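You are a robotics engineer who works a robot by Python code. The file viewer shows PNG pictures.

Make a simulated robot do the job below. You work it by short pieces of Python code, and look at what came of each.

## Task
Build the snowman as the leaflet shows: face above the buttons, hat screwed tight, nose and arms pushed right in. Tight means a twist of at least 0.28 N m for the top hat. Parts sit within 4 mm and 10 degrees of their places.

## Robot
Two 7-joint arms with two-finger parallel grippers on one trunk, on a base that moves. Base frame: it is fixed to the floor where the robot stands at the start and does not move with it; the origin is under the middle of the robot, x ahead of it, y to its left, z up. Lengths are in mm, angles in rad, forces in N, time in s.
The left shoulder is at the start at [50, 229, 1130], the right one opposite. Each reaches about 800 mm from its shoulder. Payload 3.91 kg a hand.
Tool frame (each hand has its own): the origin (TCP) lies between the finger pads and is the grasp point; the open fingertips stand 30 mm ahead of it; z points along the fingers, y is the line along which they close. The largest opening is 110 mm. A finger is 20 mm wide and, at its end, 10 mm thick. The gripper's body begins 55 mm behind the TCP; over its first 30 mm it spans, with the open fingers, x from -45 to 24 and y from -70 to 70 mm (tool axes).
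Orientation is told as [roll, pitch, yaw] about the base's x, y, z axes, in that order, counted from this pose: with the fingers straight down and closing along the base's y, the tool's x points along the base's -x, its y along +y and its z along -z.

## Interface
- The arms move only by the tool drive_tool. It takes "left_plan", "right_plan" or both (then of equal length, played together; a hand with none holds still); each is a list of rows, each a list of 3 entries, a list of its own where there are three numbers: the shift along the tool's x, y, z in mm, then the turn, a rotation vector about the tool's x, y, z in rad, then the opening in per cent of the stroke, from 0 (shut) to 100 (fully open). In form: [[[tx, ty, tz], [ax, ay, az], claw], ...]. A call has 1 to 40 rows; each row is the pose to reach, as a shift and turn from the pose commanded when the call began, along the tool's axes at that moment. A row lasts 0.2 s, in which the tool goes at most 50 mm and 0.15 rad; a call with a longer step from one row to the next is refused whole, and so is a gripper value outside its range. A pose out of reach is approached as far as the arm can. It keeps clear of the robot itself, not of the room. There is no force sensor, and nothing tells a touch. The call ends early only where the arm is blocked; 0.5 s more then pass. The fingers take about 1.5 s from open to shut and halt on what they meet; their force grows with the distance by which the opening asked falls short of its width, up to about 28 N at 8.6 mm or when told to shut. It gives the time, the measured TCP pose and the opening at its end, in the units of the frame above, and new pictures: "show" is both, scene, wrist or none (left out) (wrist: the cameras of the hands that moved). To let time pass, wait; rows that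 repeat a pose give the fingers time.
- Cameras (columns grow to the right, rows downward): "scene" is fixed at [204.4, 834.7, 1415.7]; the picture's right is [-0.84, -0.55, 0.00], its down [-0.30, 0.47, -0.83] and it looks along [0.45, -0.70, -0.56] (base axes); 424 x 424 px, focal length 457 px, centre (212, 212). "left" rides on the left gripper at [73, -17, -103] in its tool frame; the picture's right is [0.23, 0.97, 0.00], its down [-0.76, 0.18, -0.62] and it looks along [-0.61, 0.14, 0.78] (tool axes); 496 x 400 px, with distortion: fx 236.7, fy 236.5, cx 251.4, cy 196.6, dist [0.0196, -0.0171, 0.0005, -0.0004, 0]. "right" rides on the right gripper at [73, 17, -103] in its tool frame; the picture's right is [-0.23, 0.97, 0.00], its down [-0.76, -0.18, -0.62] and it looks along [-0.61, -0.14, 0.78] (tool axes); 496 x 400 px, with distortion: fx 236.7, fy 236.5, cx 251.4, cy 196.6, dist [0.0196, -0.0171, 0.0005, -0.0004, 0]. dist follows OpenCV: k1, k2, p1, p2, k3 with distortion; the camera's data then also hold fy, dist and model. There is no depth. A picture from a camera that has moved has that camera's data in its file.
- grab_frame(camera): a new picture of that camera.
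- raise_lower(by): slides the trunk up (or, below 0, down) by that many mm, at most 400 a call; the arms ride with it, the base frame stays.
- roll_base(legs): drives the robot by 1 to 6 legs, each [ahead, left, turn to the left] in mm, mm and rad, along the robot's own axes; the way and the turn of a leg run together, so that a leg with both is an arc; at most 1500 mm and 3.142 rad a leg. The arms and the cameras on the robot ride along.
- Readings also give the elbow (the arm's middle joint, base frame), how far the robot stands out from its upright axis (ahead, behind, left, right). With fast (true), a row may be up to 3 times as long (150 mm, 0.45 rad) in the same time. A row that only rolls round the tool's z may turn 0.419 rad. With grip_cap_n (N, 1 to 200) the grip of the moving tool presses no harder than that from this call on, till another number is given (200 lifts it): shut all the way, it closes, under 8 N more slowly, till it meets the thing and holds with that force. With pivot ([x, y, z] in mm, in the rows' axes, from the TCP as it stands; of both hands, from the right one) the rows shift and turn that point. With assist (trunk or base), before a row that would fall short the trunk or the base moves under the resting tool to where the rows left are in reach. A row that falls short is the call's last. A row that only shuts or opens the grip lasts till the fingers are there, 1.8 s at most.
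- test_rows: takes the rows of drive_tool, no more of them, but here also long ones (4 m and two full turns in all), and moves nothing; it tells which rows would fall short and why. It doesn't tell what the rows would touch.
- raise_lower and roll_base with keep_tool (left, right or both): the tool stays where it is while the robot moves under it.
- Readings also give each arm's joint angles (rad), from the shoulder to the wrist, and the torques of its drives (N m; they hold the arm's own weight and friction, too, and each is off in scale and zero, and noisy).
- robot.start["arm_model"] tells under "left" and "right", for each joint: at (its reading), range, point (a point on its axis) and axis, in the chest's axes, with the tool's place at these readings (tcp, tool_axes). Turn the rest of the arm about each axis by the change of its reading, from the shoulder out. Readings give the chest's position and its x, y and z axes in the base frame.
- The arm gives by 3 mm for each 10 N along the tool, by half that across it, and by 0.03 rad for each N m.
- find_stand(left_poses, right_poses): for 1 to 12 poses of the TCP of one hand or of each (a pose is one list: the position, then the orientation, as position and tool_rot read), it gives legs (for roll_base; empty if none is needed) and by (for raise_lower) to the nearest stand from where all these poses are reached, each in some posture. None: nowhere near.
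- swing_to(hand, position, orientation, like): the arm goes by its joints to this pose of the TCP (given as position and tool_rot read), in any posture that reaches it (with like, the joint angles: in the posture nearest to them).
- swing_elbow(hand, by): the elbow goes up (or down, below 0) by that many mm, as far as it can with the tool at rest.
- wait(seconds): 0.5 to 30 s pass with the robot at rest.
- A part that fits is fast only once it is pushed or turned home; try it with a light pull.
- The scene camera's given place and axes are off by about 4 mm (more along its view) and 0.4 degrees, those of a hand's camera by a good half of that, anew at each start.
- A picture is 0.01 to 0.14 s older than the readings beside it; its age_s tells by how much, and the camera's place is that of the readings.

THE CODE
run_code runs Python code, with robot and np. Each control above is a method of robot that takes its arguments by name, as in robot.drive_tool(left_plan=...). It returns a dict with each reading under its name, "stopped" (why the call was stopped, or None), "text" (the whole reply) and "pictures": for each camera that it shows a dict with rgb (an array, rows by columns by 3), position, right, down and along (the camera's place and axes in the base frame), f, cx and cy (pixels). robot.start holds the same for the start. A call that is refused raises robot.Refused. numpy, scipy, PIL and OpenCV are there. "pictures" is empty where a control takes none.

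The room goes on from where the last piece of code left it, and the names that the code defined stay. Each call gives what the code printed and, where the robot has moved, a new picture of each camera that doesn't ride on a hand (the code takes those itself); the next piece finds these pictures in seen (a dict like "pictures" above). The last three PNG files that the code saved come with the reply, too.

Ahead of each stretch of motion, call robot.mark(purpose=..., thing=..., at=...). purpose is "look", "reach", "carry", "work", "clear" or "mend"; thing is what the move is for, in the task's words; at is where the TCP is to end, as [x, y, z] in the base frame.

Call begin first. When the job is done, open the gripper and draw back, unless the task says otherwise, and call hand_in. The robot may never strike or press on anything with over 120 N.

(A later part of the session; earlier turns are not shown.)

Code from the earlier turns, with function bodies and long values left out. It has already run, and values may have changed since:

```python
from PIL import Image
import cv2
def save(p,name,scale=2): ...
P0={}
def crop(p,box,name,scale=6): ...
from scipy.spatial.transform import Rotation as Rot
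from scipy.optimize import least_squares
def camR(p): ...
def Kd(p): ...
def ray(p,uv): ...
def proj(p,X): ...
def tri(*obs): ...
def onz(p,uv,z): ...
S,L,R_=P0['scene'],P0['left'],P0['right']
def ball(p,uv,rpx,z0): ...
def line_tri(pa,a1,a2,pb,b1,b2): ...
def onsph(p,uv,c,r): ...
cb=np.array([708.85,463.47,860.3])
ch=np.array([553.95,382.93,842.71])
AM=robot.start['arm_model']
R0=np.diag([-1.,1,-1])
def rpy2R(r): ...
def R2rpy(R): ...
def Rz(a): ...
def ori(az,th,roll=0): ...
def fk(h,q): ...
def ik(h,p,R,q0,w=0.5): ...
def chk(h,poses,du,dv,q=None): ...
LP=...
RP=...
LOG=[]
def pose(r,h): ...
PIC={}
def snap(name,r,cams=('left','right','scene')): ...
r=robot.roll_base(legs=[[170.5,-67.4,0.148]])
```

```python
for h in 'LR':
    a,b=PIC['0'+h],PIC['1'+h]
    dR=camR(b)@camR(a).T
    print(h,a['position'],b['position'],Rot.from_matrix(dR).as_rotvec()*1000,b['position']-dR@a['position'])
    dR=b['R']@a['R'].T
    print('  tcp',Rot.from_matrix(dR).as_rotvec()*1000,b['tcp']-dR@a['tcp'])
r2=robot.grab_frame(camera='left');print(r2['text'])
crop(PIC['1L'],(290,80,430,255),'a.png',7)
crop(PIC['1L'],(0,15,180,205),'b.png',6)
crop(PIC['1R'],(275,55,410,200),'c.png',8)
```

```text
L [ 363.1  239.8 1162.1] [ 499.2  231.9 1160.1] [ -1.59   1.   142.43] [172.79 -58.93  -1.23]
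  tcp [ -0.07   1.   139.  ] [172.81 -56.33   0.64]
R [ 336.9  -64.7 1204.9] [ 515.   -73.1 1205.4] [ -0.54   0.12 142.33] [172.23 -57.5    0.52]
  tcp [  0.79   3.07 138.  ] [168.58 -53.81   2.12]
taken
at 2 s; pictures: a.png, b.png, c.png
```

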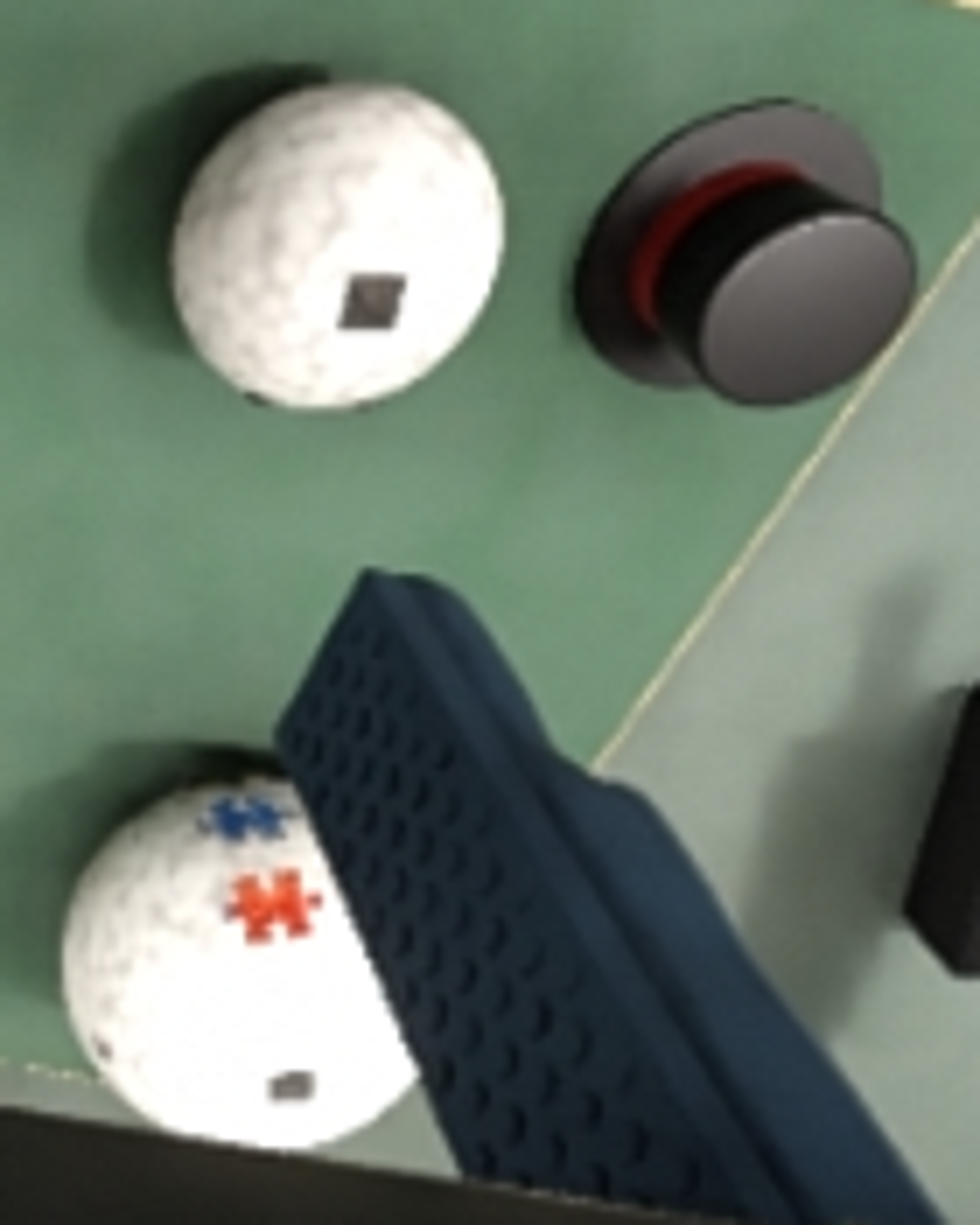

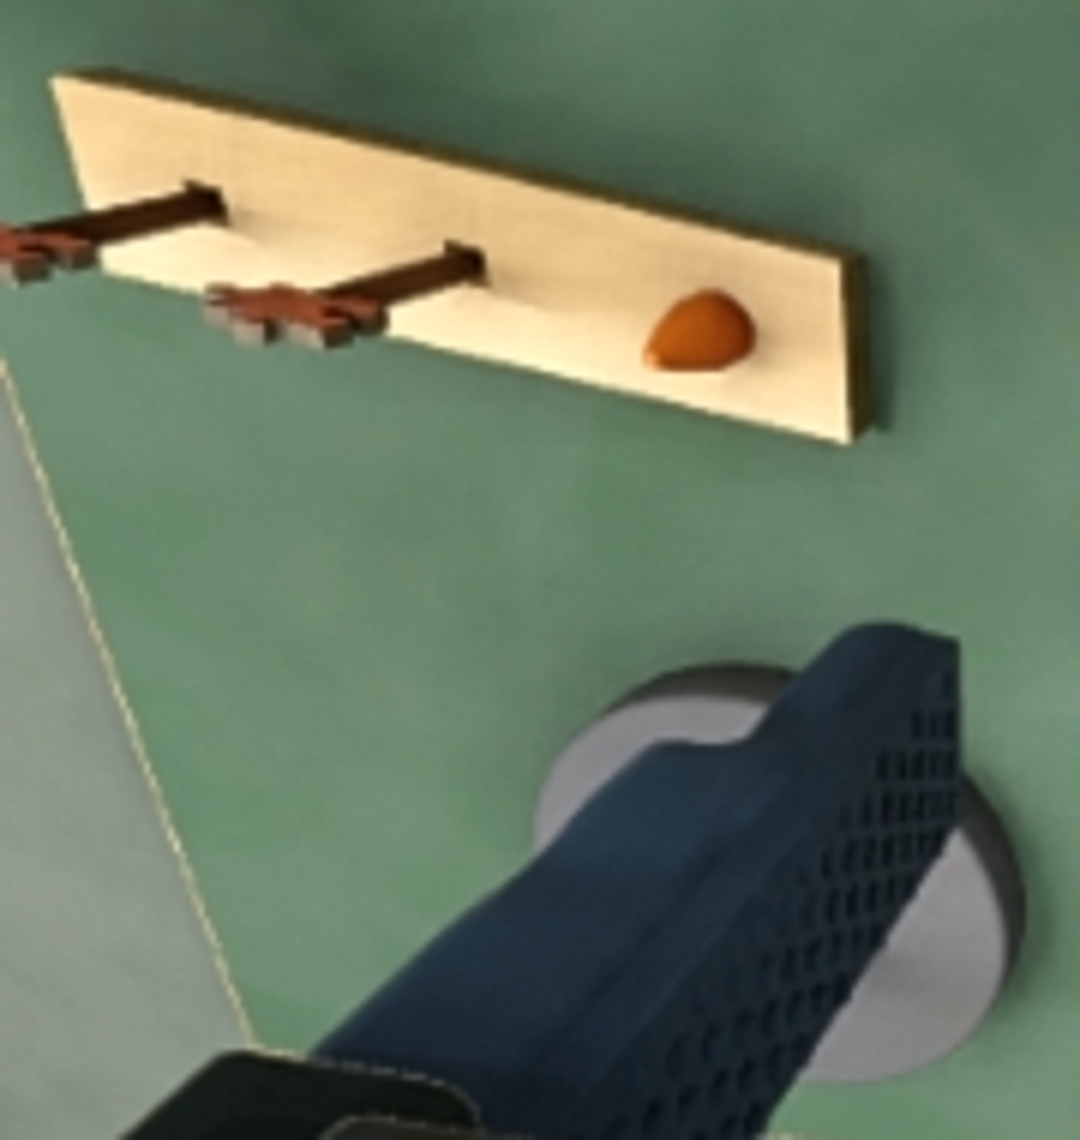

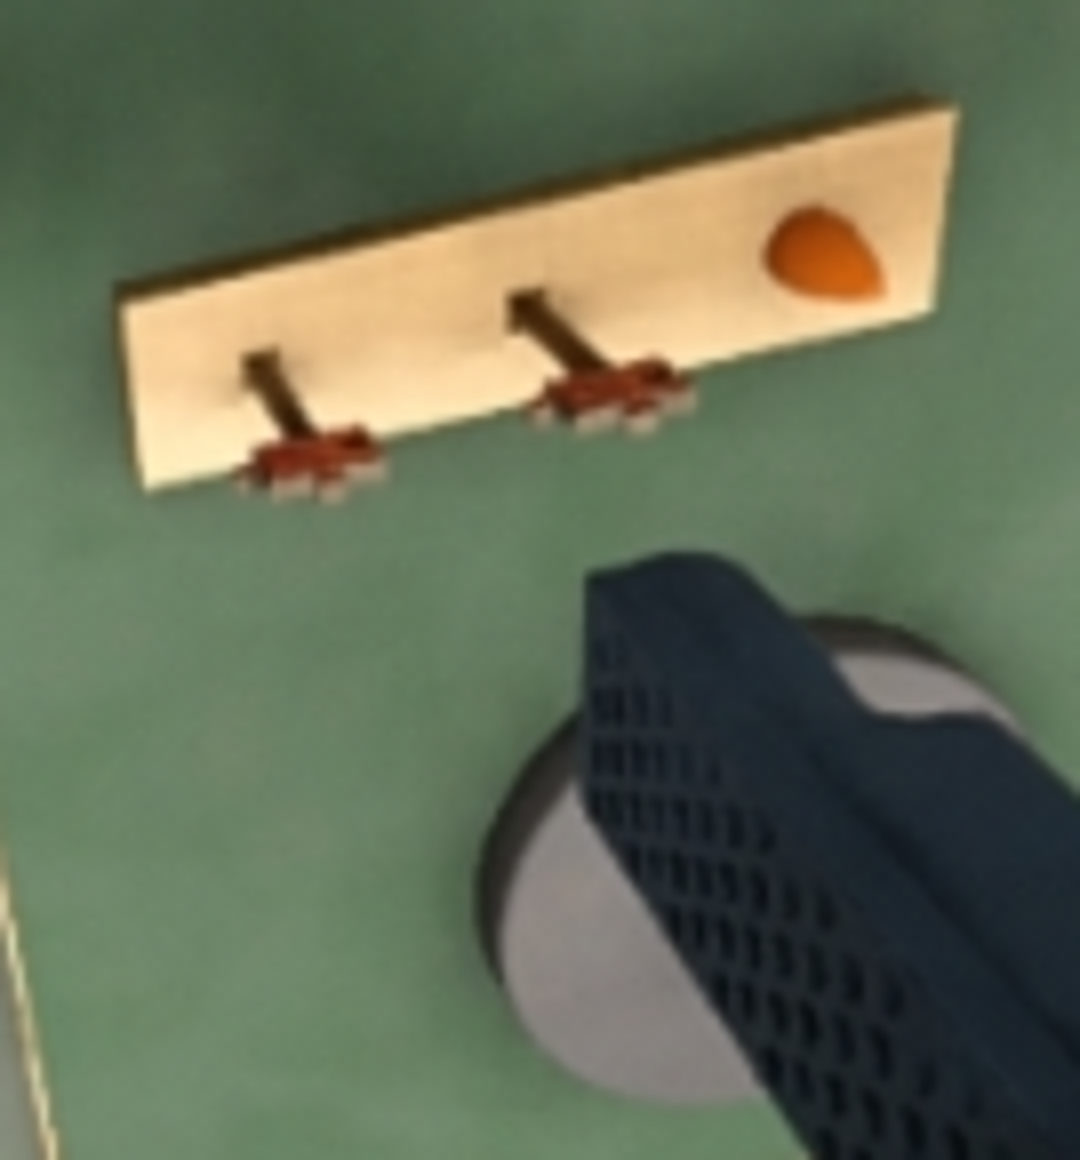

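```python
from PIL import ImageDraw
def tiles(items,name,half=10,sc=12,cols=4,marks=None):
    n=len(items);W=2*half*sc
    out=Image.new('RGB',(cols*(W+6),((n+cols-1)//cols)*(W+18)),'white');d=ImageDraw.Draw(out)
    for i,(k,uv,*lab) in enumerate(items):
        u,v=uv
        im=Image.fromarray(PIC[k]['rgb']).transform((W,W),Image.AFFINE,(1/sc,0,u-half,0,1/sc,v-half),Image.BICUBIC)
        dd=ImageDraw.Draw(im);c=W/2
        for a,b in((-14,-4),(4,14)):
            dd.line([c+a,c,c+b,c],fill='magenta');dd.line([c,c+a,c,c+b],fill='magenta')
        x,y=(i%cols)*(W+6),(i//cols)*(W+18);out.paste(im,(x,y+14));d.text((x,y),f'{k} {lab} {u:.1f},{v:.1f}',fill='black')
    out.save(name)
OBS=[('0S','mFL',(179.7,393.3)),('0S','mBL',(17.3,323)),('0L','mFL',(401,146.5)),('0L','mFR',(13,112)),('0R','mFR',(274,160.5)),
('1L','mFL',(448,85.5)),('1R','mFR',(253.5,53.7)),('1R','mBR',(284.3,215.5)),('0S','mBR',(179.5,174)),
('1L','r1',(50/6,15+78/6)),('1L','r2',(842/6,15+263/6)),('1L','r3',(851/6,15+444/6)),('1L','r4',(103/6,15+274/6)),
('1R','r1',(275+122/8,55+305/8)),('1R','r2',(275+958/8,55+108/8)),('1R','r3',(275+933/8,55+312/8)),('1R','r4',(275+146/8,55+493/8)),
('0R','r1',(295+90/9,155+253/9)),('0R','r4',(295+130/9,155+379/9)),
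('0S','r3',(150+710/9,135+826/9)),('0S','r2',(150+845/9,135+855/9)),('0S','r1',(150+1055/9,135+560/9)),('0S','r4',(150+930/9,135+535/9)),('0L','r1',(53.7,156.3))]
tiles([(k,uv,n) for k,n,uv in OBS],'a.png',cols=6,half=8)
```

```text
at 2 s; pictures: a.png
```

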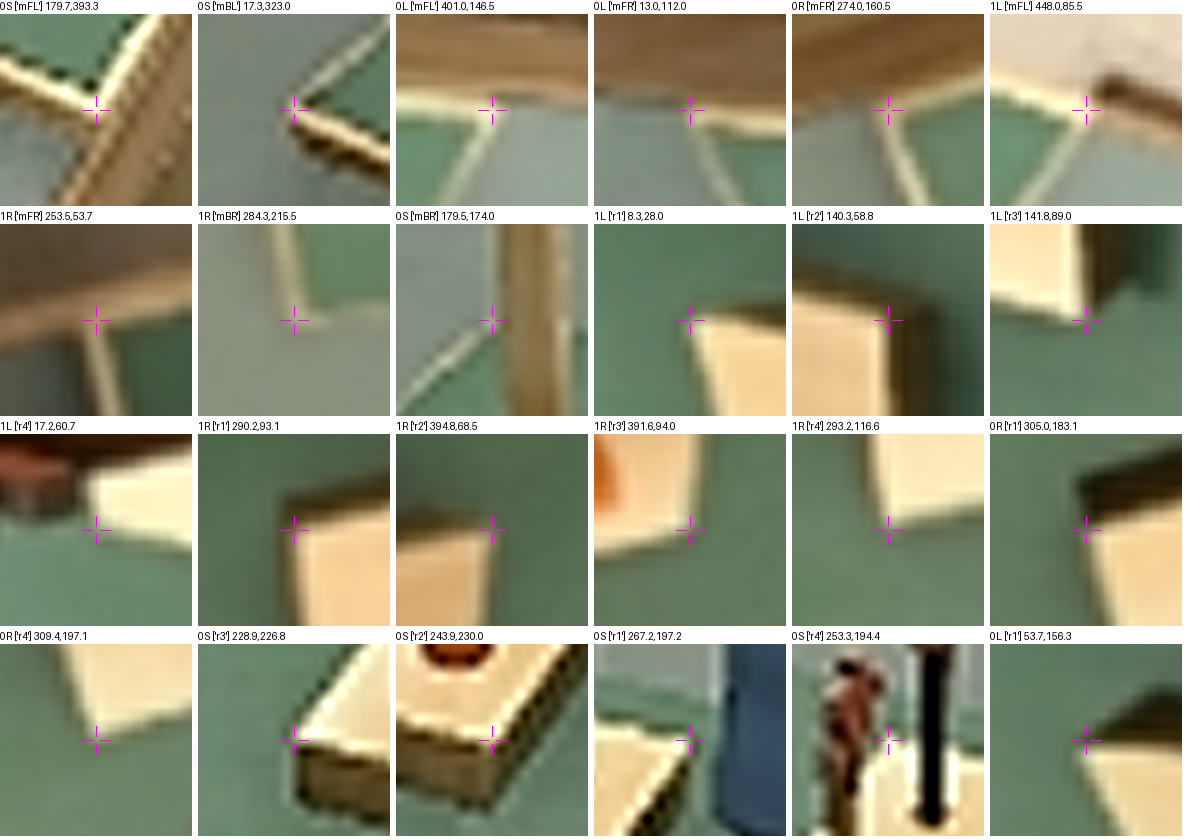

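```python
from scipy.ndimage import map_coordinates,gaussian_filter
import scipy.sparse as sp, scipy.sparse.linalg as spl
X={};BL={}
def rv(v): return cv2.Rodrigues(np.asarray(v,float))[0]
def lg(R): return Rot.from_matrix(R).as_rotvec()
def orth(M):
    U,_,Vt=np.linalg.svd(M);return U@Vt
def nomR(s):
    al=np.array([-.6063,s*.1422,.7824]);ri=np.array([s*.2282,.9736,0]);return orth(np.stack([ri,np.cross(al,ri),al],1))
NOM={'left':(np.array([73,-17,-103.]),nomR(1)),'right':(np.array([73,17,-103.]),nomR(-1))}
def var(n,v,sig=None):
    X[n]=np.array(v,float).ravel()
    if sig is not None:
        v0=X[n].copy();sig=np.array(sig,float);BL['prior',n]=([n],lambda x,v0=v0,sig=sig:(x-v0)/sig,False)
for h in NOM:
    var('G'+h,np.zeros(6),[.8]*3+[1.5]*3); var('H'+h,np.zeros(6),[2]*3+[4]*3)
var('Tscene',np.zeros(6),[4]*3+[7]*3)
def mount(h,x): return NOM[h][0]+x[:3],rv(x[3:]/1000)@NOM[h][1]
def tcpT(k,x): p=PIC[k];return p['tcp']+x[:3],rv(x[3:]/1000)@p['R']
def addpic(k):
    p=PIC[k];h=p['cam']
    if h=='scene': return
    var('T'+k,np.zeros(6),[.8]*3+[2]*3)
    cR=camR(p)
    def f(t,g):
        a,A=tcpT(k,t);b,B=mount(h,g)
        return np.r_[(a+A@b-p['position'])/.8,lg(A@B@cR.T)*1000/1.2]
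    BL['campose',k]=(['T'+k,'G'+h],f,False)
def camvars(k):
    h=PIC[k]['cam'];return ['Tscene'] if h=='scene' else ['T'+k,'H'+h]
SR=camR(S)
def camT(k,*xs):
    p=PIC[k]
    if not xs: xs=[X[n] for n in camvars(k)]
    if p['cam']=='scene': return S['position']+xs[0][:3],rv(xs[0][3:]/1000)@SR
    a,A=tcpT(k,xs[0]);b,B=mount(p['cam'],xs[1]);return a+A@b,A@B
def pj(p,o,C,P):
    c=(np.atleast_2d(P)-o)@C;x=c[:,0]/c[:,2];y=c[:,1]/c[:,2]
    if 'dist' in p:
        k1,k2,p1,p2,_=p['dist'];r=x*x+y*y;g=1+k1*r+k2*r*r
        x,y=x*g+2*p1*x*y+p2*(r+2*x*x),y*g+p1*(r+2*y*y)+2*p2*x*y
    return np.stack([p['f']*x+p['cx'],p.get('fy',p['f'])*y+p['cy']],1)
def PJ(k,P): return pj(PIC[k],*camT(k),P)
def cam(k):
    o,C=camT(k);p=dict(PIC[k]);p.update(position=o,right=C[:,0],down=C[:,1],along=C[:,2]);return p
def obs(k,name,uv,vs=None,fn=None,sig=.4,tool=False):
    vs=[name] if vs is None else vs;fn=(lambda x:x[:3]) if fn is None else fn;uv=np.array(uv,float);p=PIC[k]
    if tool:
        BL['pt',k,name]=(['H'+p['cam']]+vs,lambda H,*x:(pj(p,*mount(p['cam'],H),fn(*x))[0]-uv)/sig,True);return
    cv=camvars(k);n=len(cv)
    BL['pt',k,name]=(cv+vs,lambda *x:(pj(p,*camT(k,*x[:n]),fn(*x[n:]))[0]-uv)/sig,True)
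def solve(it=6,show=2.5):
    global COV,IDX
    names=list(X);IDX={};n=0
    for a in names: IDX[a]=slice(n,n+len(X[a]));n+=len(X[a])
    for _ in range(it):
        H=np.eye(n)*1e-6;g=np.zeros(n)
        for key,(vs,f,rob) in BL.items():
            xs=[X[v] for v in vs];r0=f(*xs);J=[];ix=[]
            for i,v in enumerate(vs):
                for j in range(len(xs[i])):
                    x2=list(xs);x2[i]=xs[i].copy();x2[i][j]+=1e-3
                    J.append((f(*x2)-r0)/1e-3);ix.append(IDX[v].start+j)
            J=np.array(J).T;w=np.minimum(1,1.5/np.maximum(abs(r0),1e-9)) if rob else np.ones(len(r0))
            H[np.ix_(ix,ix)]+=J.T@(J*w[:,None]);g[ix]+=J.T@(w*r0)
        d=-np.linalg.solve(H,g)
        for a in names: X[a]=X[a]+d[IDX[a]]
        if abs(d).max()<.02: break
    COV=np.linalg.inv(H)
    for key,(vs,f,rob) in BL.items():
        r0=f(*[X[v] for v in vs])
        if np.sqrt(np.mean(r0**2))>show: print('  big',key,r0[:8])
def sh(*ns):
    for a in ns: print(a,X[a],'+-',np.sqrt(np.diag(COV)[IDX[a]]))
for k in PIC: addpic(k)
var('mat',[690,240,813,8.6,160,297]); var('rack',[613,48,828,7,17.5,75])
def rect(sx,sy): return lambda m:m[:3]+Rz(m[3])@np.array([sx*m[4],sy*m[5],0])
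CORN={'mFL':('mat',-1,1),'mFR':('mat',-1,-1),'mBL':('mat',1,1),'mBR':('mat',1,-1),'r1':('rack',-1,-1),'r2':('rack',-1,1),'r3':('rack',1,1),'r4':('rack',1,-1)}
def corner(k,n,uv,sig=None):
    v,sx,sy=CORN[n];obs(k,n,uv,[v],rect(sx,sy),sig=sig or (.6 if v=='mat' else .4))
for k,n,uv in OBS:
    if (k,n) in [('0S','r4'),('0S','mBR')]: continue
    corner(k,n,uv)
var('headhole',[555,383,870]);var('bodyhole',[708,463,905])
obs('0S','headhole',(45+976/7,240+374/7));obs('0L','headhole',(280+282/9,150+390/9));obs('1L','headhole',(290+372/7,80+301/7))
obs('0S','bodyhole',(45+260/7,240+223/7));obs('1L','bodyhole',(290+292/7,80+1085/7))
solve();sh('mat','rack','headhole','bodyhole','Hleft','Hright','Tscene','Gleft','Gright')
it=[]
for k,h in(('1L','left'),('1R','right')):
    for y in(-55,55):
        for x in(-10,10): it.append((k,pj(PIC[k],*mount(h,X['H'+h]),[x,y,30])[0],x,y))
tiles(it,'a.png')
```

```text
mat [683.95 240.56 809.79   7.86 162.93 298.4 ] +- [2.15 1.73 2.27 0.15 0.96 1.21]
rack [625.77  50.94 825.76   8.02  17.93  74.83] +- [1.85 1.81 2.27 0.19 0.18 0.4 ]
headhole [566.65 382.95 864.47] +- [1.74 1.67 2.14]
bodyhole [726.09 460.92 894.44] +- [2.14 1.94 2.22]
Hleft [-1.68  0.97  0.13  0.66 -2.78  1.48] +- [1.56 1.63 1.59 2.43 3.21 2.64]
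Hright [ 1.7  -0.76  0.22  0.35  4.28 -0.16] +- [1.64 1.81 1.63 3.44 3.29 2.8 ]
Tscene [ 3.73 -0.96  1.41  5.43 -5.07  5.74] +- [2.92 3.06 3.05 2.8  3.92 2.85]
Gleft [ 0.06  0.92 -0.33 -0.79  0.21  0.09] +- [0.57 0.57 0.57 1.09 1.1  1.1 ]
Gright [-0.37  0.75  0.32 -0.38 -0.25 -0.5 ] +- [0.57 0.57 0.57 1.1  1.1  1.1 ]
at 2 s; pictures: a.png
```

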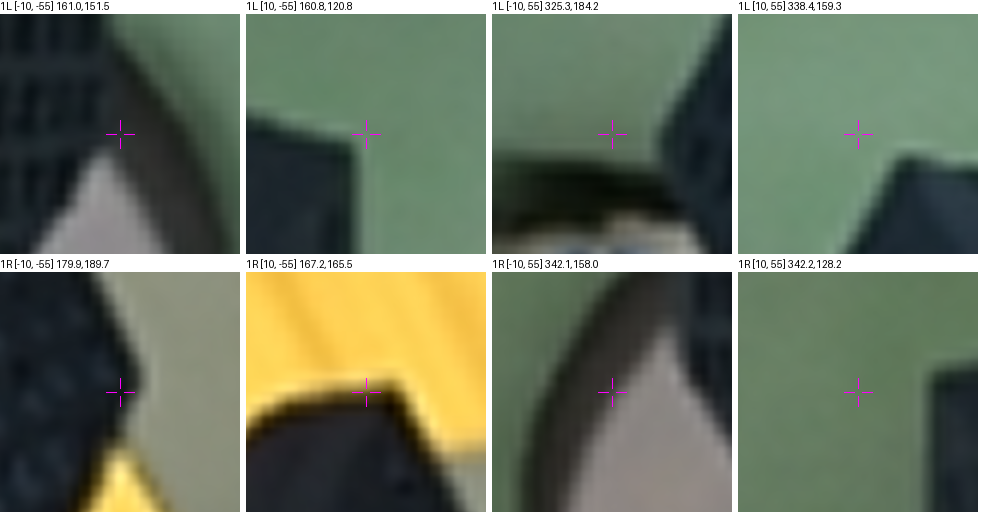

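```python
var('fing',[10,0,30],[.5,.5,.7]);var('scr',[24,30,60,-63],[2,20,20,10])
def fingobs(k,sx,sy,uv,sig=.5):
    g=PIC[k]['gap']/2
    obs(k,f'f{sx}{sy}',uv,['fing'],lambda f:np.array([sx*f[0],sy*(g+f[1]),f[2]]),sig=sig,tool=True)
fingobs('1L',1,-1,(159.8,121.7));fingobs('1L',-1,1,(329.2,184.6));fingobs('1L',1,1,(342,161));fingobs('1L',-1,-1,(160,151),1.5)
fingobs('1R',-1,-1,(181.6,188.5));fingobs('1R',1,-1,(169.7,164.5));fingobs('1R',1,1,(348.2,126.7))
SC={'1L':[(154,461),(342,488),(726,545),(862,565)],'1R':[(187,566),(317,548),(684,494),(863,469)]}
for k in SC:
    for i,uv in enumerate(SC[k]):
        obs(k,f's{i}',np.array(uv)/2,['scr'],lambda s,i=i:np.array([s[0],[-s[2],-s[1],s[1],s[2]][i],s[3]]),sig=.7,tool=True)
def samp(k,uv):
    im=PIC[k]['rgb'].astype(float)
    return np.stack([map_coordinates(im[...,c],[uv[...,1]-.5,uv[...,0]-.5],order=3,mode='nearest') for c in range(3)],-1)
def edges(k,uv,nrm,rad=3,score=None,thr=10,ok=None):
    s=np.arange(-rad-1,rad+1.01,.25);P=uv[:,None]+nrm[:,None]*s[None,:,None];c=samp(k,P)
    d=(c[:,4:]-c[:,:-4]);g=np.linalg.norm(d,axis=2) if score is None else d@np.array(score,float);ss=s[2:-2]
    out=[];idx=[]
    H,W=PIC[k]['rgb'].shape[:2]
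    for i in range(len(uv)):
        j=np.argmax(g[i])
        if g[i,j]<thr or j<2 or j>len(ss)-3: continue
        a=slice(max(j-4,0),j+5);w=np.maximum(g[i,a]-.5*g[i,j],0);t=(w*ss[a]).sum()/w.sum()
        q=uv[i]+nrm[i]*t
        if not(2<q[0]<W-2 and 2<q[1]<H-2): continue
        if ok is not None and not ok(c[i,max(j+2-8,0)],c[i,min(j+2+8,len(s)-1)]): continue
        out.append(q);idx.append(i)
    return np.array(out),np.array(idx,int)
def sphpts(o,c,r,t):
    v=c-o;D=np.linalg.norm(v);v=v/D;e1=np.cross(v,[0.1,0.2,1]);e1/=np.linalg.norm(e1);e2=np.cross(v,e1)
    return c-v*r*r/D+r*np.sqrt(1-r*r/D/D)*(np.outer(np.cos(t),e1)+np.outer(np.sin(t),e2))
EDG={}
def curve(k,name,vs,fn,t,rad=3,sig=.5,score=None,thr=10,ok=None,neff=12,mask=None):
    # fn(o,t,*x)->3D points of an outline
    p=PIC[k];cv=camvars(k);n=len(cv);o,C=camT(k);xs=[X[v] for v in vs]
    def pn(o,C,t,xs):
        a=pj(p,o,C,fn(o,t,*xs));b=pj(p,o,C,fn(o,t+1e-3,*xs));d=b-a;d/=np.linalg.norm(d,axis=1)[:,None]
        return a,np.stack([d[:,1],-d[:,0]],1)
    uv,nr=pn(o,C,t,xs)
    if ((uv-uv.mean(0))*nr).sum()<-1e-6 and name[0]!='|': nr=-nr
    e,ix=edges(k,uv,nr,rad,score,thr,ok)
    if mask is not None and len(e): m=mask(e);e,ix=e[m],ix[m]
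    if len(e)<3: print('no edges',k,name);BL.pop(('cv',k,name),None);return
    tt=t[ix];s=sig*max(1,np.sqrt(len(e)/neff));nn=nr[ix]
    def f(*x):
        o,C=camT(k,*x[:n]);r=((pj(p,o,C,fn(o,tt,*x[n:]))-e)*nn).sum(1)/sig
        r=np.sign(r)*np.sqrt(2*(np.sqrt(1+r*r)-1))
        return r*sig/s
    BL['cv',k,name]=(cv+vs,f,False);EDG[k,name]=(e,vs,fn,tt)
def viewfit(k,box,name,sc=6,extra=None):
    im=Image.fromarray(PIC[k]['rgb']).crop(box);im=im.resize((im.width*sc,im.height*sc),Image.BICUBIC);d=ImageDraw.Draw(im)
    def dot(u,col,r=1.2):
        x,y=(u[0]-box[0])*sc,(u[1]-box[1])*sc;d.ellipse([x-r,y-r,x+r,y+r],fill=col)
    for (kk,n),(e,vs,fn,tt) in EDG.items():
        if kk!=k or ('cv',kk,n) not in BL: continue
        for u in e: dot(u,'red',1.8)
        for u in PJ(k,fn(camT(k)[0],tt,*[X[v] for v in vs])): dot(u,'cyan')
    if extra is not None:
        for u in PJ(k,np.array(extra,float)): dot(u,'magenta',2)
    if name: im.save(name)
    return im
def side(ims,name):
    W=sum(i.width for i in ims);H=max(i.height for i in ims);o=Image.new('RGB',(W,H));x=0
    for i in ims:o.paste(i,(x,0));x+=i.width
    o.save(name)
solve()
T=np.linspace(0,2*np.pi,60,endpoint=False)
var('body',[726,461,851,47.5]);var('head',[566,383,837,30])
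white=lambda a,b:a.min()>110 and a.max()-a.min()<45 and b[1]>b[0]+8 and b[1]>b[2]+3
def sphobs(k,n,rad=4,**kw): curve(k,n,[n],lambda o,t,x:sphpts(o,x[:3],x[3],t),T,rad=rad,score=[-.5,0,-.5],ok=kw.pop('ok',white),**kw)
for rad in (6,2):
    for k in('0S','1L'): sphobs(k,'body',rad)
    for k in('0S','0L','1L'): sphobs(k,'head',rad)
    solve()
sh('mat','rack','headhole','head','bodyhole','body','Hleft','Hright','Tscene','fing','scr')
side([viewfit('0S',(50,255,210,330),None,5),viewfit('1L',(290,80,380,255),None,4)],'a.png')
```

```text
mat [686.24 238.74 806.97   7.82 163.77 299.22] +- [1.44 0.87 1.67 0.11 0.86 0.92]
rack [627.25  49.03 823.37   8.01  18.    75.21] +- [1.09 0.67 1.64 0.15 0.17 0.27]
headhole [568.09 381.83 862.17] +- [1.02 0.98 1.64]
head [568.05 381.91 836.12  29.7 ] +- [0.99 0.93 1.6  0.17]
bodyhole [728.02 459.92 892.17] +- [1.51 1.32 1.7 ]
body [728.36 460.33 850.78  46.72] +- [1.46 1.25 1.67 0.29]
Hleft [-2.63  0.63  2.18  2.96 -2.94  2.98] +- [0.58 0.33 0.95 1.55 2.62 1.73]
Hright [ 0.9  -3.24  0.15  0.78  5.32  0.1 ] +- [0.6  0.32 0.95 1.75 2.5  1.88]
Tscene [ 4.06 -0.98  1.39  6.4  -5.41  5.4 ] +- [2.55 2.77 2.84 2.55 3.65 2.33]
fing [ 9.58  0.61 29.76] +- [0.16 0.37 0.65]
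scr [ 22.89  25.2   45.97 -63.68] +- [0.66 0.37 0.66 0.9 ]
at 2 s; pictures: a.png
```

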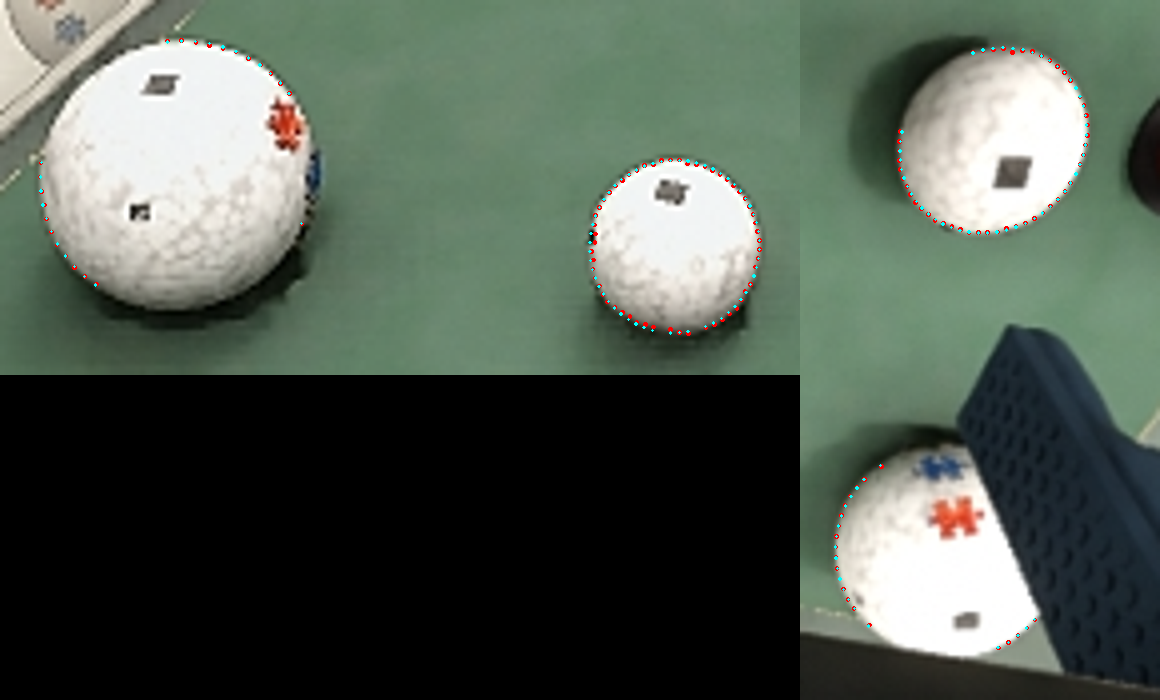

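```python
cb=X['body'][:3];ch=X['head'][:3]
for n,k,uv in [('red','1L',(290+272/7,80+906/7)),('blue','1L',(290+247/7,80+818/7)),('hole','1L',(290+104/7,80+1049/7)),('red','0S',(45+436/7,240+280/7)),('hole','0S',(45+231/7,240+402/7))]:
    print(n,k,onsph(cam(k),uv,cb,47.5 if n!='hole' else 46))
c=np.array([onz(cam('1L'),(290+a/7,80+b/7),X['headhole'][2]) for a,b in[(346,274),(406,274),(396,328),(338,329)]]);d=np.roll(c,-1,0)-c
print('head hole',np.linalg.norm(d,axis=1),np.degrees(np.arctan2(d[:,1],d[:,0])))
def rows_for(p0,R0_,poses):
    rows=[];prev=np.zeros(3)
    for p,R,g in poses:
        v=lg(R0_.T@R);a=np.linalg.norm(v)
        if a>1e-6:
            v=min([v*(1+2*np.pi*k/a) for k in(-1,0,1)],key=lambda w:np.linalg.norm(w-prev))
        prev=v;rows.append([(R0_.T@(np.array(p)-p0)).tolist(),v.tolist(),float(np.clip(g,0,100))])
    return rows
def ease(s): return s*s*(3-2*s)
def sample(fn,vmax=40,wmax=.14,n=None,ramp=True):
    # fn(s)->(p,R,grip); rows spaced evenly in time with soft ends
    ss=np.linspace(0,1,401);Q=[fn(s) for s in ss]
    c=np.array([max(np.linalg.norm(b[0]-a[0])/vmax,np.linalg.norm(lg(a[1].T@b[1]))/wmax,1e-6) for a,b in zip(Q,Q[1:])]);c=np.r_[0,np.cumsum(c)]
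    if n is None: n=max(int(np.ceil(c[-1]+(1.2 if ramp else 0))),2)
    w=np.ones(n)
    if ramp and n>3: w[0]=.5;w[-1]=.3
    u=np.cumsum(w)/w.sum()*c[-1]
    return [fn(s) for s in np.interp(u,c,ss)]
def bez(pts,s):
    P=[np.array(p,float) for p in pts]
    while len(P)>1: P=[a*(1-s)+b*s for a,b in zip(P,P[1:])]
    return P[0]
def slerp(A,B,s): return A@rv(lg(A.T@B)*s)
def lin(p0,A,p1,B,g0,g1=None,via=()):
    g1=g0 if g1 is None else g1
    return lambda s:(bez([p0,*via,p1],s),slerp(A,B,s),g0+(g1-g0)*s)
def cur(k): return tcpT(k,X['T'+k])
p0,A0=cur('1L')
AZ=34
Rg=ori(AZ,50);pre=cb-105*Rg[:,2]
E=ori(AZ,0,205-(AZ-33)*-1).T@A0
fn=lambda s:(bez([p0,p0+[40,60,-20],pre-60*Rg[:,2]+[0,0,20],pre],s),ori(AZ,50*ease(s),(206)*(1-s))@rv(lg(E)*(1-s)),100)
path=sample(fn);rows=rows_for(p0,A0,path);print(len(rows),lg(E),rows[0],rows[-1])
print(robot.test_rows(left_plan=rows)['text'])
```

```text
red 1L (array([693.47, 437.78, 873.81]), np.float64(-147.1), np.float64(29.0))
blue 1L (array([688.31, 434.85, 848.9 ]), np.float64(-147.5), np.float64(-2.3))
hole 1L (array([750.13, 426.17, 872.58]), np.float64(-57.5), np.float64(28.3))
red 0S (array([693.41, 437.96, 873.89]), np.float64(-147.4), np.float64(29.1))
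hole 0S (array([706.17, 494.67, 871.86]), np.float64(122.9), np.float64(27.3))
head hole [10.79 10.11 10.6  10.32] [ 111.16   25.4   -67.79 -153.65]
28 [ 0.  0. -0.] [[-2.760973043686389, 3.126396916334022, 1.198156842318776], [-0.00034025553903425704, -0.0009450159614208846, -0.06932514026373922], 100.0] [[-113.74949850758729, 142.7836278832893, 138.80592907708186], [1.494638385614679, -0.3429940267481903, -3.200834258738371], 100.0]
every row is in reach
at 2 s; pictures: scene
```

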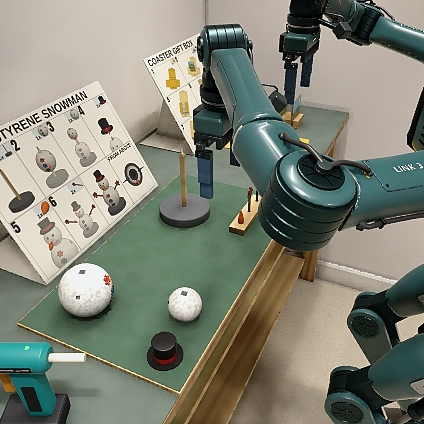

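```python
AZ=32.7
Rg=ori(AZ,50);pre=cb-105*Rg[:,2]
E=ori(AZ,0,204.6).T@A0
fn=lambda s:(bez([p0,p0+[40,60,-20],pre-60*Rg[:,2]+[0,0,20],pre],s),ori(AZ,50*ease(s),204.6*(1-s))@rv(lg(E)*(1-s)),100)
CMD={}
def brief(r,h):
    print('t',r['t'],'stopped',r['stopped'])
    for a in h: print(' ',a,r[a+'_position'],r[a+'_tool_rot'],'gap',r[a+'_finger_gap'],'\n   q',r[a+'_joint angles'],'\n   tau',r[a+'_joint torques'],'elbow',r[a+'_elbow'])
    ex=[l for l in r['text'].split('\n') if not any(l.startswith(s) for s in('t:','left_','right_','trunk travel','robot x','stands out','chest'))]
    print('  chest',r['chest position'],ex if ex else '')
def go(h,start,path,**kw):
    global r
    r=robot.drive_tool(**{h+'_plan':rows_for(*start,path)},**kw);CMD[h]=(np.array(path[-1][0]),path[-1][1]);LOG.append((h,CMD[h],{k:v for k,v in r.items() if k!='pictures'}))
    brief(r,[h]);p,A=pose(r,h);print('  off target (tool axes)',CMD[h][1].T@(p-CMD[h][0]),lg(CMD[h][1].T@A)*1000,'world',p-CMD[h][0]);return r
robot.mark(purpose='reach',thing='snowman body (big ball)',at=(cb-10*Rg[:,2]).tolist())
go('left',(p0,A0),sample(fn))
snap('2',r,('left','scene'));addpic('2L');save(PIC['2L'],'left.png')
```

```text
t 7.9 stopped None
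  left [661.1, 416.4, 918.6] [0.008, 0.874, -2.563] gap 110.1 
   q [1.134, 1.192, -1.335, 1.873, -2.627, 1.138, 1.354] 
   tau [11.7, 4.48, 6.57, 0.43, -0.77, -0.34, -0.24] elbow [272.0, 473.0, 1080.2]
  chest [173.8, -56.1, 1131.5] ["left joints allow a turn about the tool's z of: [4.712, -1.745]"]
  off target (tool axes) [ 0.32  0.63 -0.13] [-1.97  1.36 -5.05] world [ 0.43 -0.48  0.33]
at 8 s; pictures: scene, left.png
```

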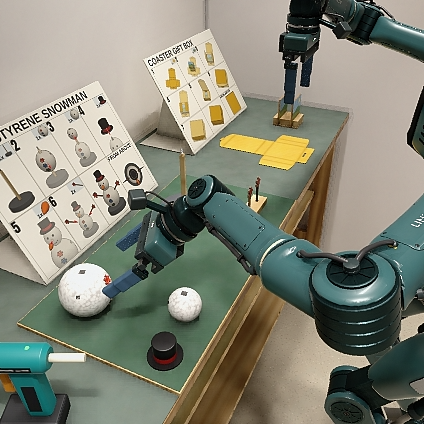

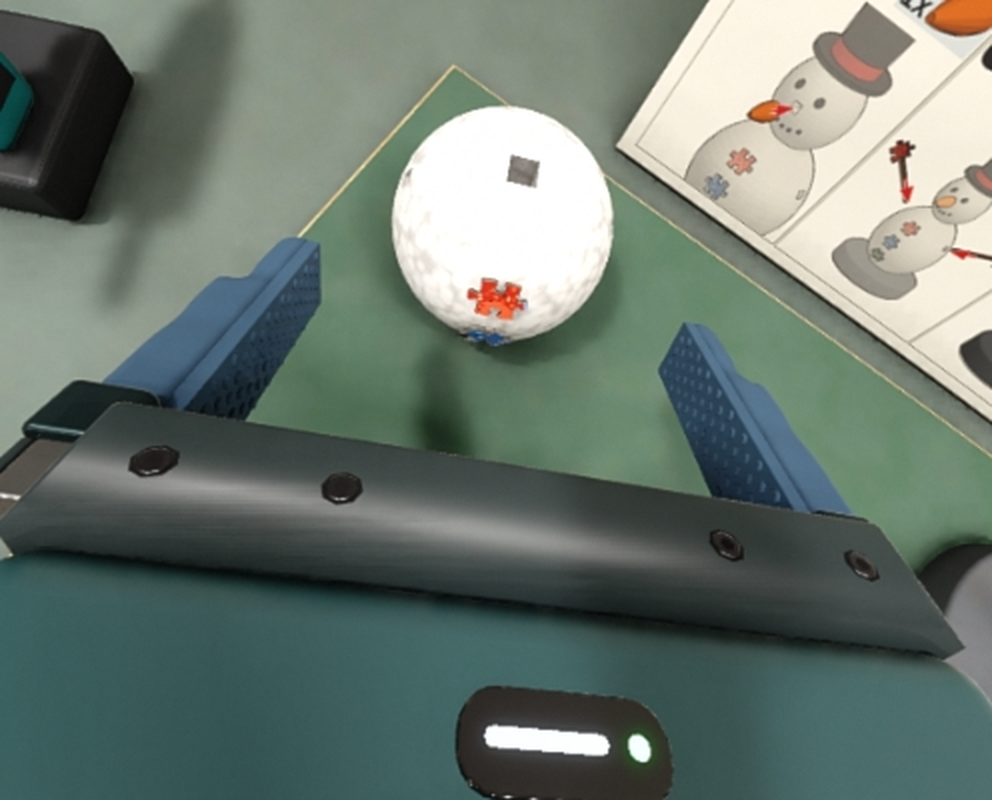

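```python
corner('2L','mBL',(454/2,66/2));obs('2L','bodyhole',(523/2,170.5/2))
solve()
for rad in(3,2): sphobs('2L','body',rad);solve()
sh('mat','bodyhole','body','Hleft','T2L')
im=viewfit('2L',(185,25,320,185),'a.png',7)
print(onsph(cam('2L'),(497.5/2,299/2),X['body'][:3],48))
```

```text
mat [685.95 238.92 807.12   7.83 163.69 299.14] +- [0.93 0.58 1.49 0.1  0.63 0.73]
bodyhole [727.61 460.56 892.45] +- [1.06 0.76 1.5 ]
body [727.61 460.42 850.7   46.79] +- [0.89 0.69 1.43 0.25]
Hleft [-2.66  0.69  2.12  3.32 -2.07  3.05] +- [0.56 0.31 0.94 1.39 2.01 1.55]
T2L [ 0.31  1.28  0.55  0.87  0.29 -0.54] +- [0.55 0.53 0.57 1.23 1.23 1.24]
(array([692.81, 438.14, 875.12]), np.float64(-147.4), np.float64(30.6))
at 8 s; pictures: a.png
```

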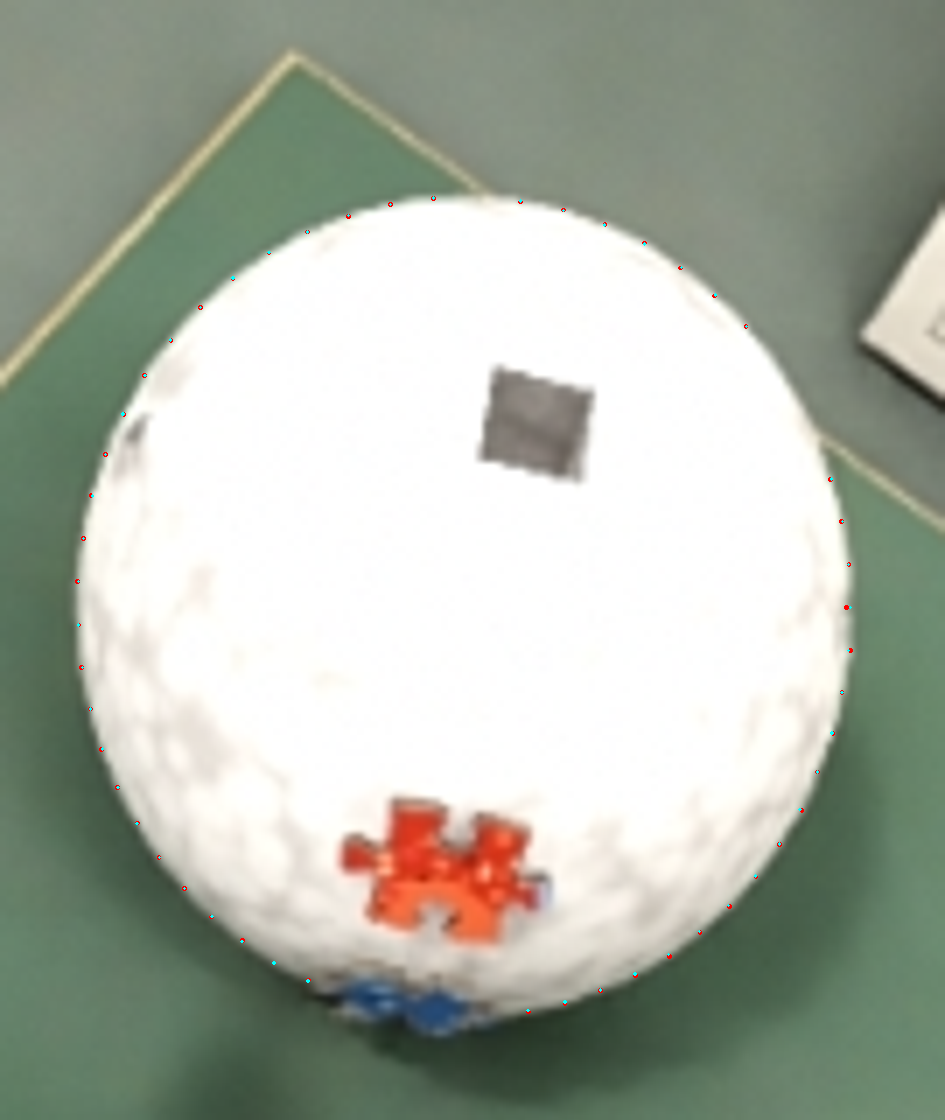

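```python
cb=X['body'][:3].copy();p0,A0=cur('2L');pg=cb-10*Rg[:,2]
path=sample(lin(p0,A0,pg,Rg,100),vmax=30)+[(pg,Rg,70)]
go('left',(p0,A0),path,grip_cap_n=18)
snap('3',r,('left','scene'));addpic('3L');save(PIC['3L'],'left.png')
```

```text
t 10.1 stopped None
  left [721.2, 456.3, 857.5] [-0.009, 0.873, -2.575] gap 92.7 
   q [1.112, 1.009, -1.395, 1.471, -2.656, 0.909, 1.297] 
   tau [14.02, 4.51, 6.41, 0.23, -0.63, -0.3, -0.16] elbow [319.7, 450.2, 1054.0]
  chest [173.9, -56.1, 1131.2] ["left joints allow a turn about the tool's z of: [4.887, -2.094]"]
  off target (tool axes) [ 0.31  0.   -0.21] [5.84 0.35 2.65] world [0.03 0.02 0.37]
at 10 s; pictures: scene, left.png
```

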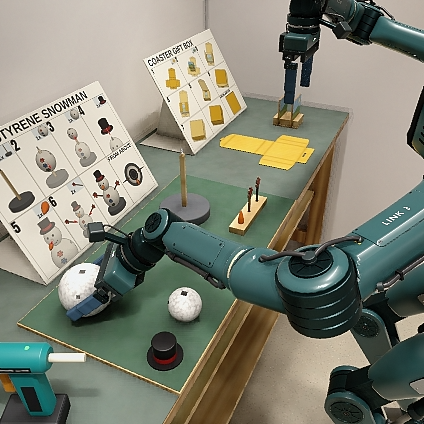

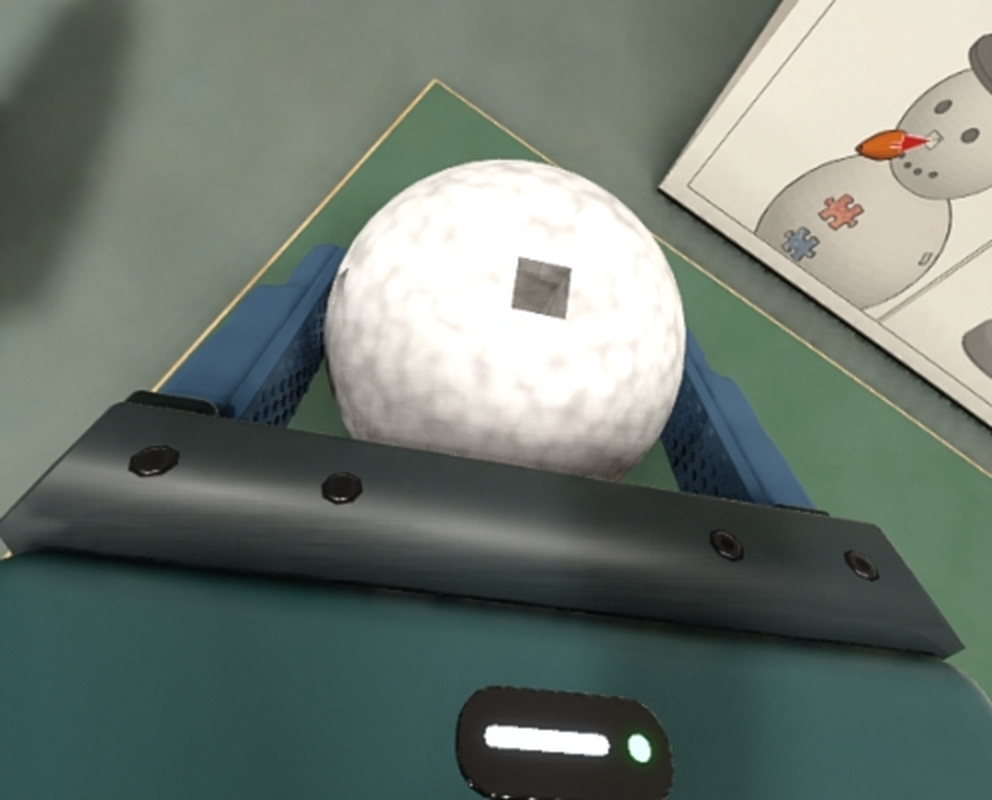

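```python
def curve(k,name,vs,fn,t,rad=3,sig=.5,score=None,thr=10,ok=None,neff=12,mask=None,tool=False,flip=None):
    p=PIC[k];cv=['H'+p['cam']] if tool else camvars(k);n=len(cv)
    CT=(lambda H:mount(p['cam'],H)) if tool else (lambda *x:camT(k,*x))
    o,C=CT(*[X[v] for v in cv]);xs=[X[v] for v in vs]
    uv=pj(p,o,C,fn(o,t,*xs));d=pj(p,o,C,fn(o,t+1e-3,*xs))-uv;d/=np.linalg.norm(d,axis=1)[:,None];nr=np.stack([d[:,1],-d[:,0]],1)
    if flip is None: flip=((uv-uv.mean(0))*nr).sum()<-1e-6
    elif not isinstance(flip,bool): flip=((uv-pj(p,o,C,flip))*nr).sum()<0
    if flip: nr=-nr
    e,ix=edges(k,uv,nr,rad,score,thr,ok)
    if mask is not None and len(e): m=mask(e);e,ix=e[m],ix[m]
    if len(e)<3: print('no edges',k,name);BL.pop(('cv',k,name),None);return
    tt=t[ix];s=sig*max(1,np.sqrt(len(e)/neff));nn=nr[ix]
    def f(*x):
        o,C=CT(*x[:n]);r=((pj(p,o,C,fn(o,tt,*x[n:]))-e)*nn).sum(1)/sig
        r=np.sign(r)*np.sqrt(2*(np.sqrt(1+r*r)-1))
        return r*sig/s
    BL['cv',k,name]=(cv+vs,f,False)
    def cur_():
        o,C=CT(*[X[v] for v in cv]);return pj(p,o,C,fn(o,tt,*[X[v] for v in vs]))
    EDG[k,name]=(e,cur_)
for key in list(EDG):
    if len(EDG[key])==4:
        e,vs,fn_,tt=EDG[key];EDG[key]=(e,lambda k=key[0],vs=vs,fn_=fn_,tt=tt:PJ(k,fn_(camT(k)[0],tt,*[X[v] for v in vs])))
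def viewfit(k,box,name,sc=6,extra=None,extool=None):
    im=Image.fromarray(PIC[k]['rgb']).crop(box);im=im.resize((im.width*sc,im.height*sc),Image.BICUBIC);d=ImageDraw.Draw(im)
    def dot(u,col,r=1.2):
        x,y=(u[0]-box[0])*sc,(u[1]-box[1])*sc;d.ellipse([x-r,y-r,x+r,y+r],fill=col)
    for (kk,n),(e,c_) in EDG.items():
        if kk!=k or ('cv',kk,n) not in BL: continue
        for u in e: dot(u,'red',1.8)
        for u in c_(): dot(u,'cyan')
    if extra is not None:
        for u in PJ(k,np.array(extra,float)): dot(u,'magenta',2)
    if extool is not None:
        h=PIC[k]['cam']
        for u in pj(PIC[k],*mount(h,X['H'+h]),np.array(extool,float)): dot(u,'yellow',2)
    if name: im.save(name)
    return im
def circ(c,r,t,R=None):
    P=np.stack([r*np.cos(t),r*np.sin(t),0*t],1);return c+(P if R is None else P@R.T)
def sq(a,t):
    i=np.floor(t).astype(int)%4;f=t-np.floor(t);C=np.array([[1,1,0],[-1,1,0],[-1,-1,0],[1,-1,0],[1,1,0.]])*a
    return C[i]*(1-f[:,None])+C[i+1]*f[:,None]
TS=(np.arange(4)[:,None]+np.linspace(.15,.85,6)[None]).ravel()
corner('3L','mBL',(435/2,80/2))
# body on the mat: yaw, hole half width, flat height
var('bodyg',[32.7,5.2,41.7]);var('bodyH',[0,0,10,0,0,0],[5,5,5,200,200,200])
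RB=Rg.T@Rz(32.7)
def inhand(x,R): return x[:3],R@rv(x[3:6]/1000)
grey=lambda a,b:b.min()>150
for rad in(2.5,1.5):
    curve('2L','bhole',['body','bodyg'],lambda o,t,b,g:b[:3]+[0,0,g[2]]+sq(g[1],t)@Rz(g[0]).T,TS,rad=rad,score=[.33]*3)
    curve('3L','bhole',['bodyH','bodyg'],lambda o,t,b,g:b[:3]+(sq(g[1],t)+[0,0,g[2]])@inhand(b,RB)[1].T,TS,rad=rad+1,score=[.33]*3,tool=True)
    curve('3L','body',['bodyH','body'],lambda o,t,b,g:sphpts(o,b[:3],g[3],t),T,rad=rad+1,score=[-.5,0,-.5],tool=True,thr=25,ok=lambda a,b:a.min()>110 and b.max()<150,mask=lambda e:e[:,1]<215)
    BL['bh']=(['body','bodyg','bodyhole'],lambda b,g,h:(b[:3]+[0,0,g[2]]-h)/.1,False)
    BL['bgrip']=(['bodyH'],lambda b:b[1:2]/.3,False)
    BL['bsame']=(['T3L','bodyH','body'],lambda t,b,g:(tcpT('3L',t)[0]+tcpT('3L',t)[1]@b[:3]-g[:3])/.8,False)
    solve()
var('stand',[*onz(cam('0S'),(150+312/9,135+640/9),828),60])
for rad in(3,1.5):
    curve('0S','stand',['stand'],lambda o,t,x:circ(x[:3],x[3],t),T,rad=rad,score=[-.3,0,-.7],thr=10,ok=lambda a,b:a[2]>a[1]-3 and a[2]>85)
    solve(1) if 0 else None
    for k in('1L','1R'): curve(k,'stand',['stand'],lambda o,t,x:circ(x[:3],x[3],t),T,rad=rad,score=[-.6,.0,-.4],thr=10,ok=lambda a,b:abs(a[0]-a[2])<18 and a[0]>95 and a[0]>a[1]-8 and b[0]>b[2]-12 and b[0]>40)
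    solve()
sh('mat','body','bodyg','bodyH','stand','Hleft')
side([viewfit('3L',(150,65,355,245),None,4),viewfit('0S',(155,185,215,232),None,6)],'a.png')
side([viewfit('1L',(80,115,180,205),None,6),viewfit('1R',(325,120,415,200),None,6)],'b.png')
```

```text
mat [685.85 239.14 807.29   7.85 163.69 299.21] +- [0.81 0.51 1.35 0.09 0.55 0.66]
body [727.64 460.55 850.73  46.81] +- [0.73 0.57 1.22 0.22]
bodyg [33.16  5.32 41.72] +- [2.56 0.06 0.37]
bodyH [ 0.04  0.06  9.97 -2.12 -0.15  6.6 ] +- [ 0.55  0.18  1.08  3.72  5.56 23.56]
stand [759.92 120.54 829.73  59.02] +- [1.05 0.56 1.47 0.22]
Hleft [-2.63  0.65  2.07  3.06 -2.12  3.11] +- [0.53 0.28 0.9  1.34 1.93 1.47]
at 10 s; pictures: a.png, b.png
```

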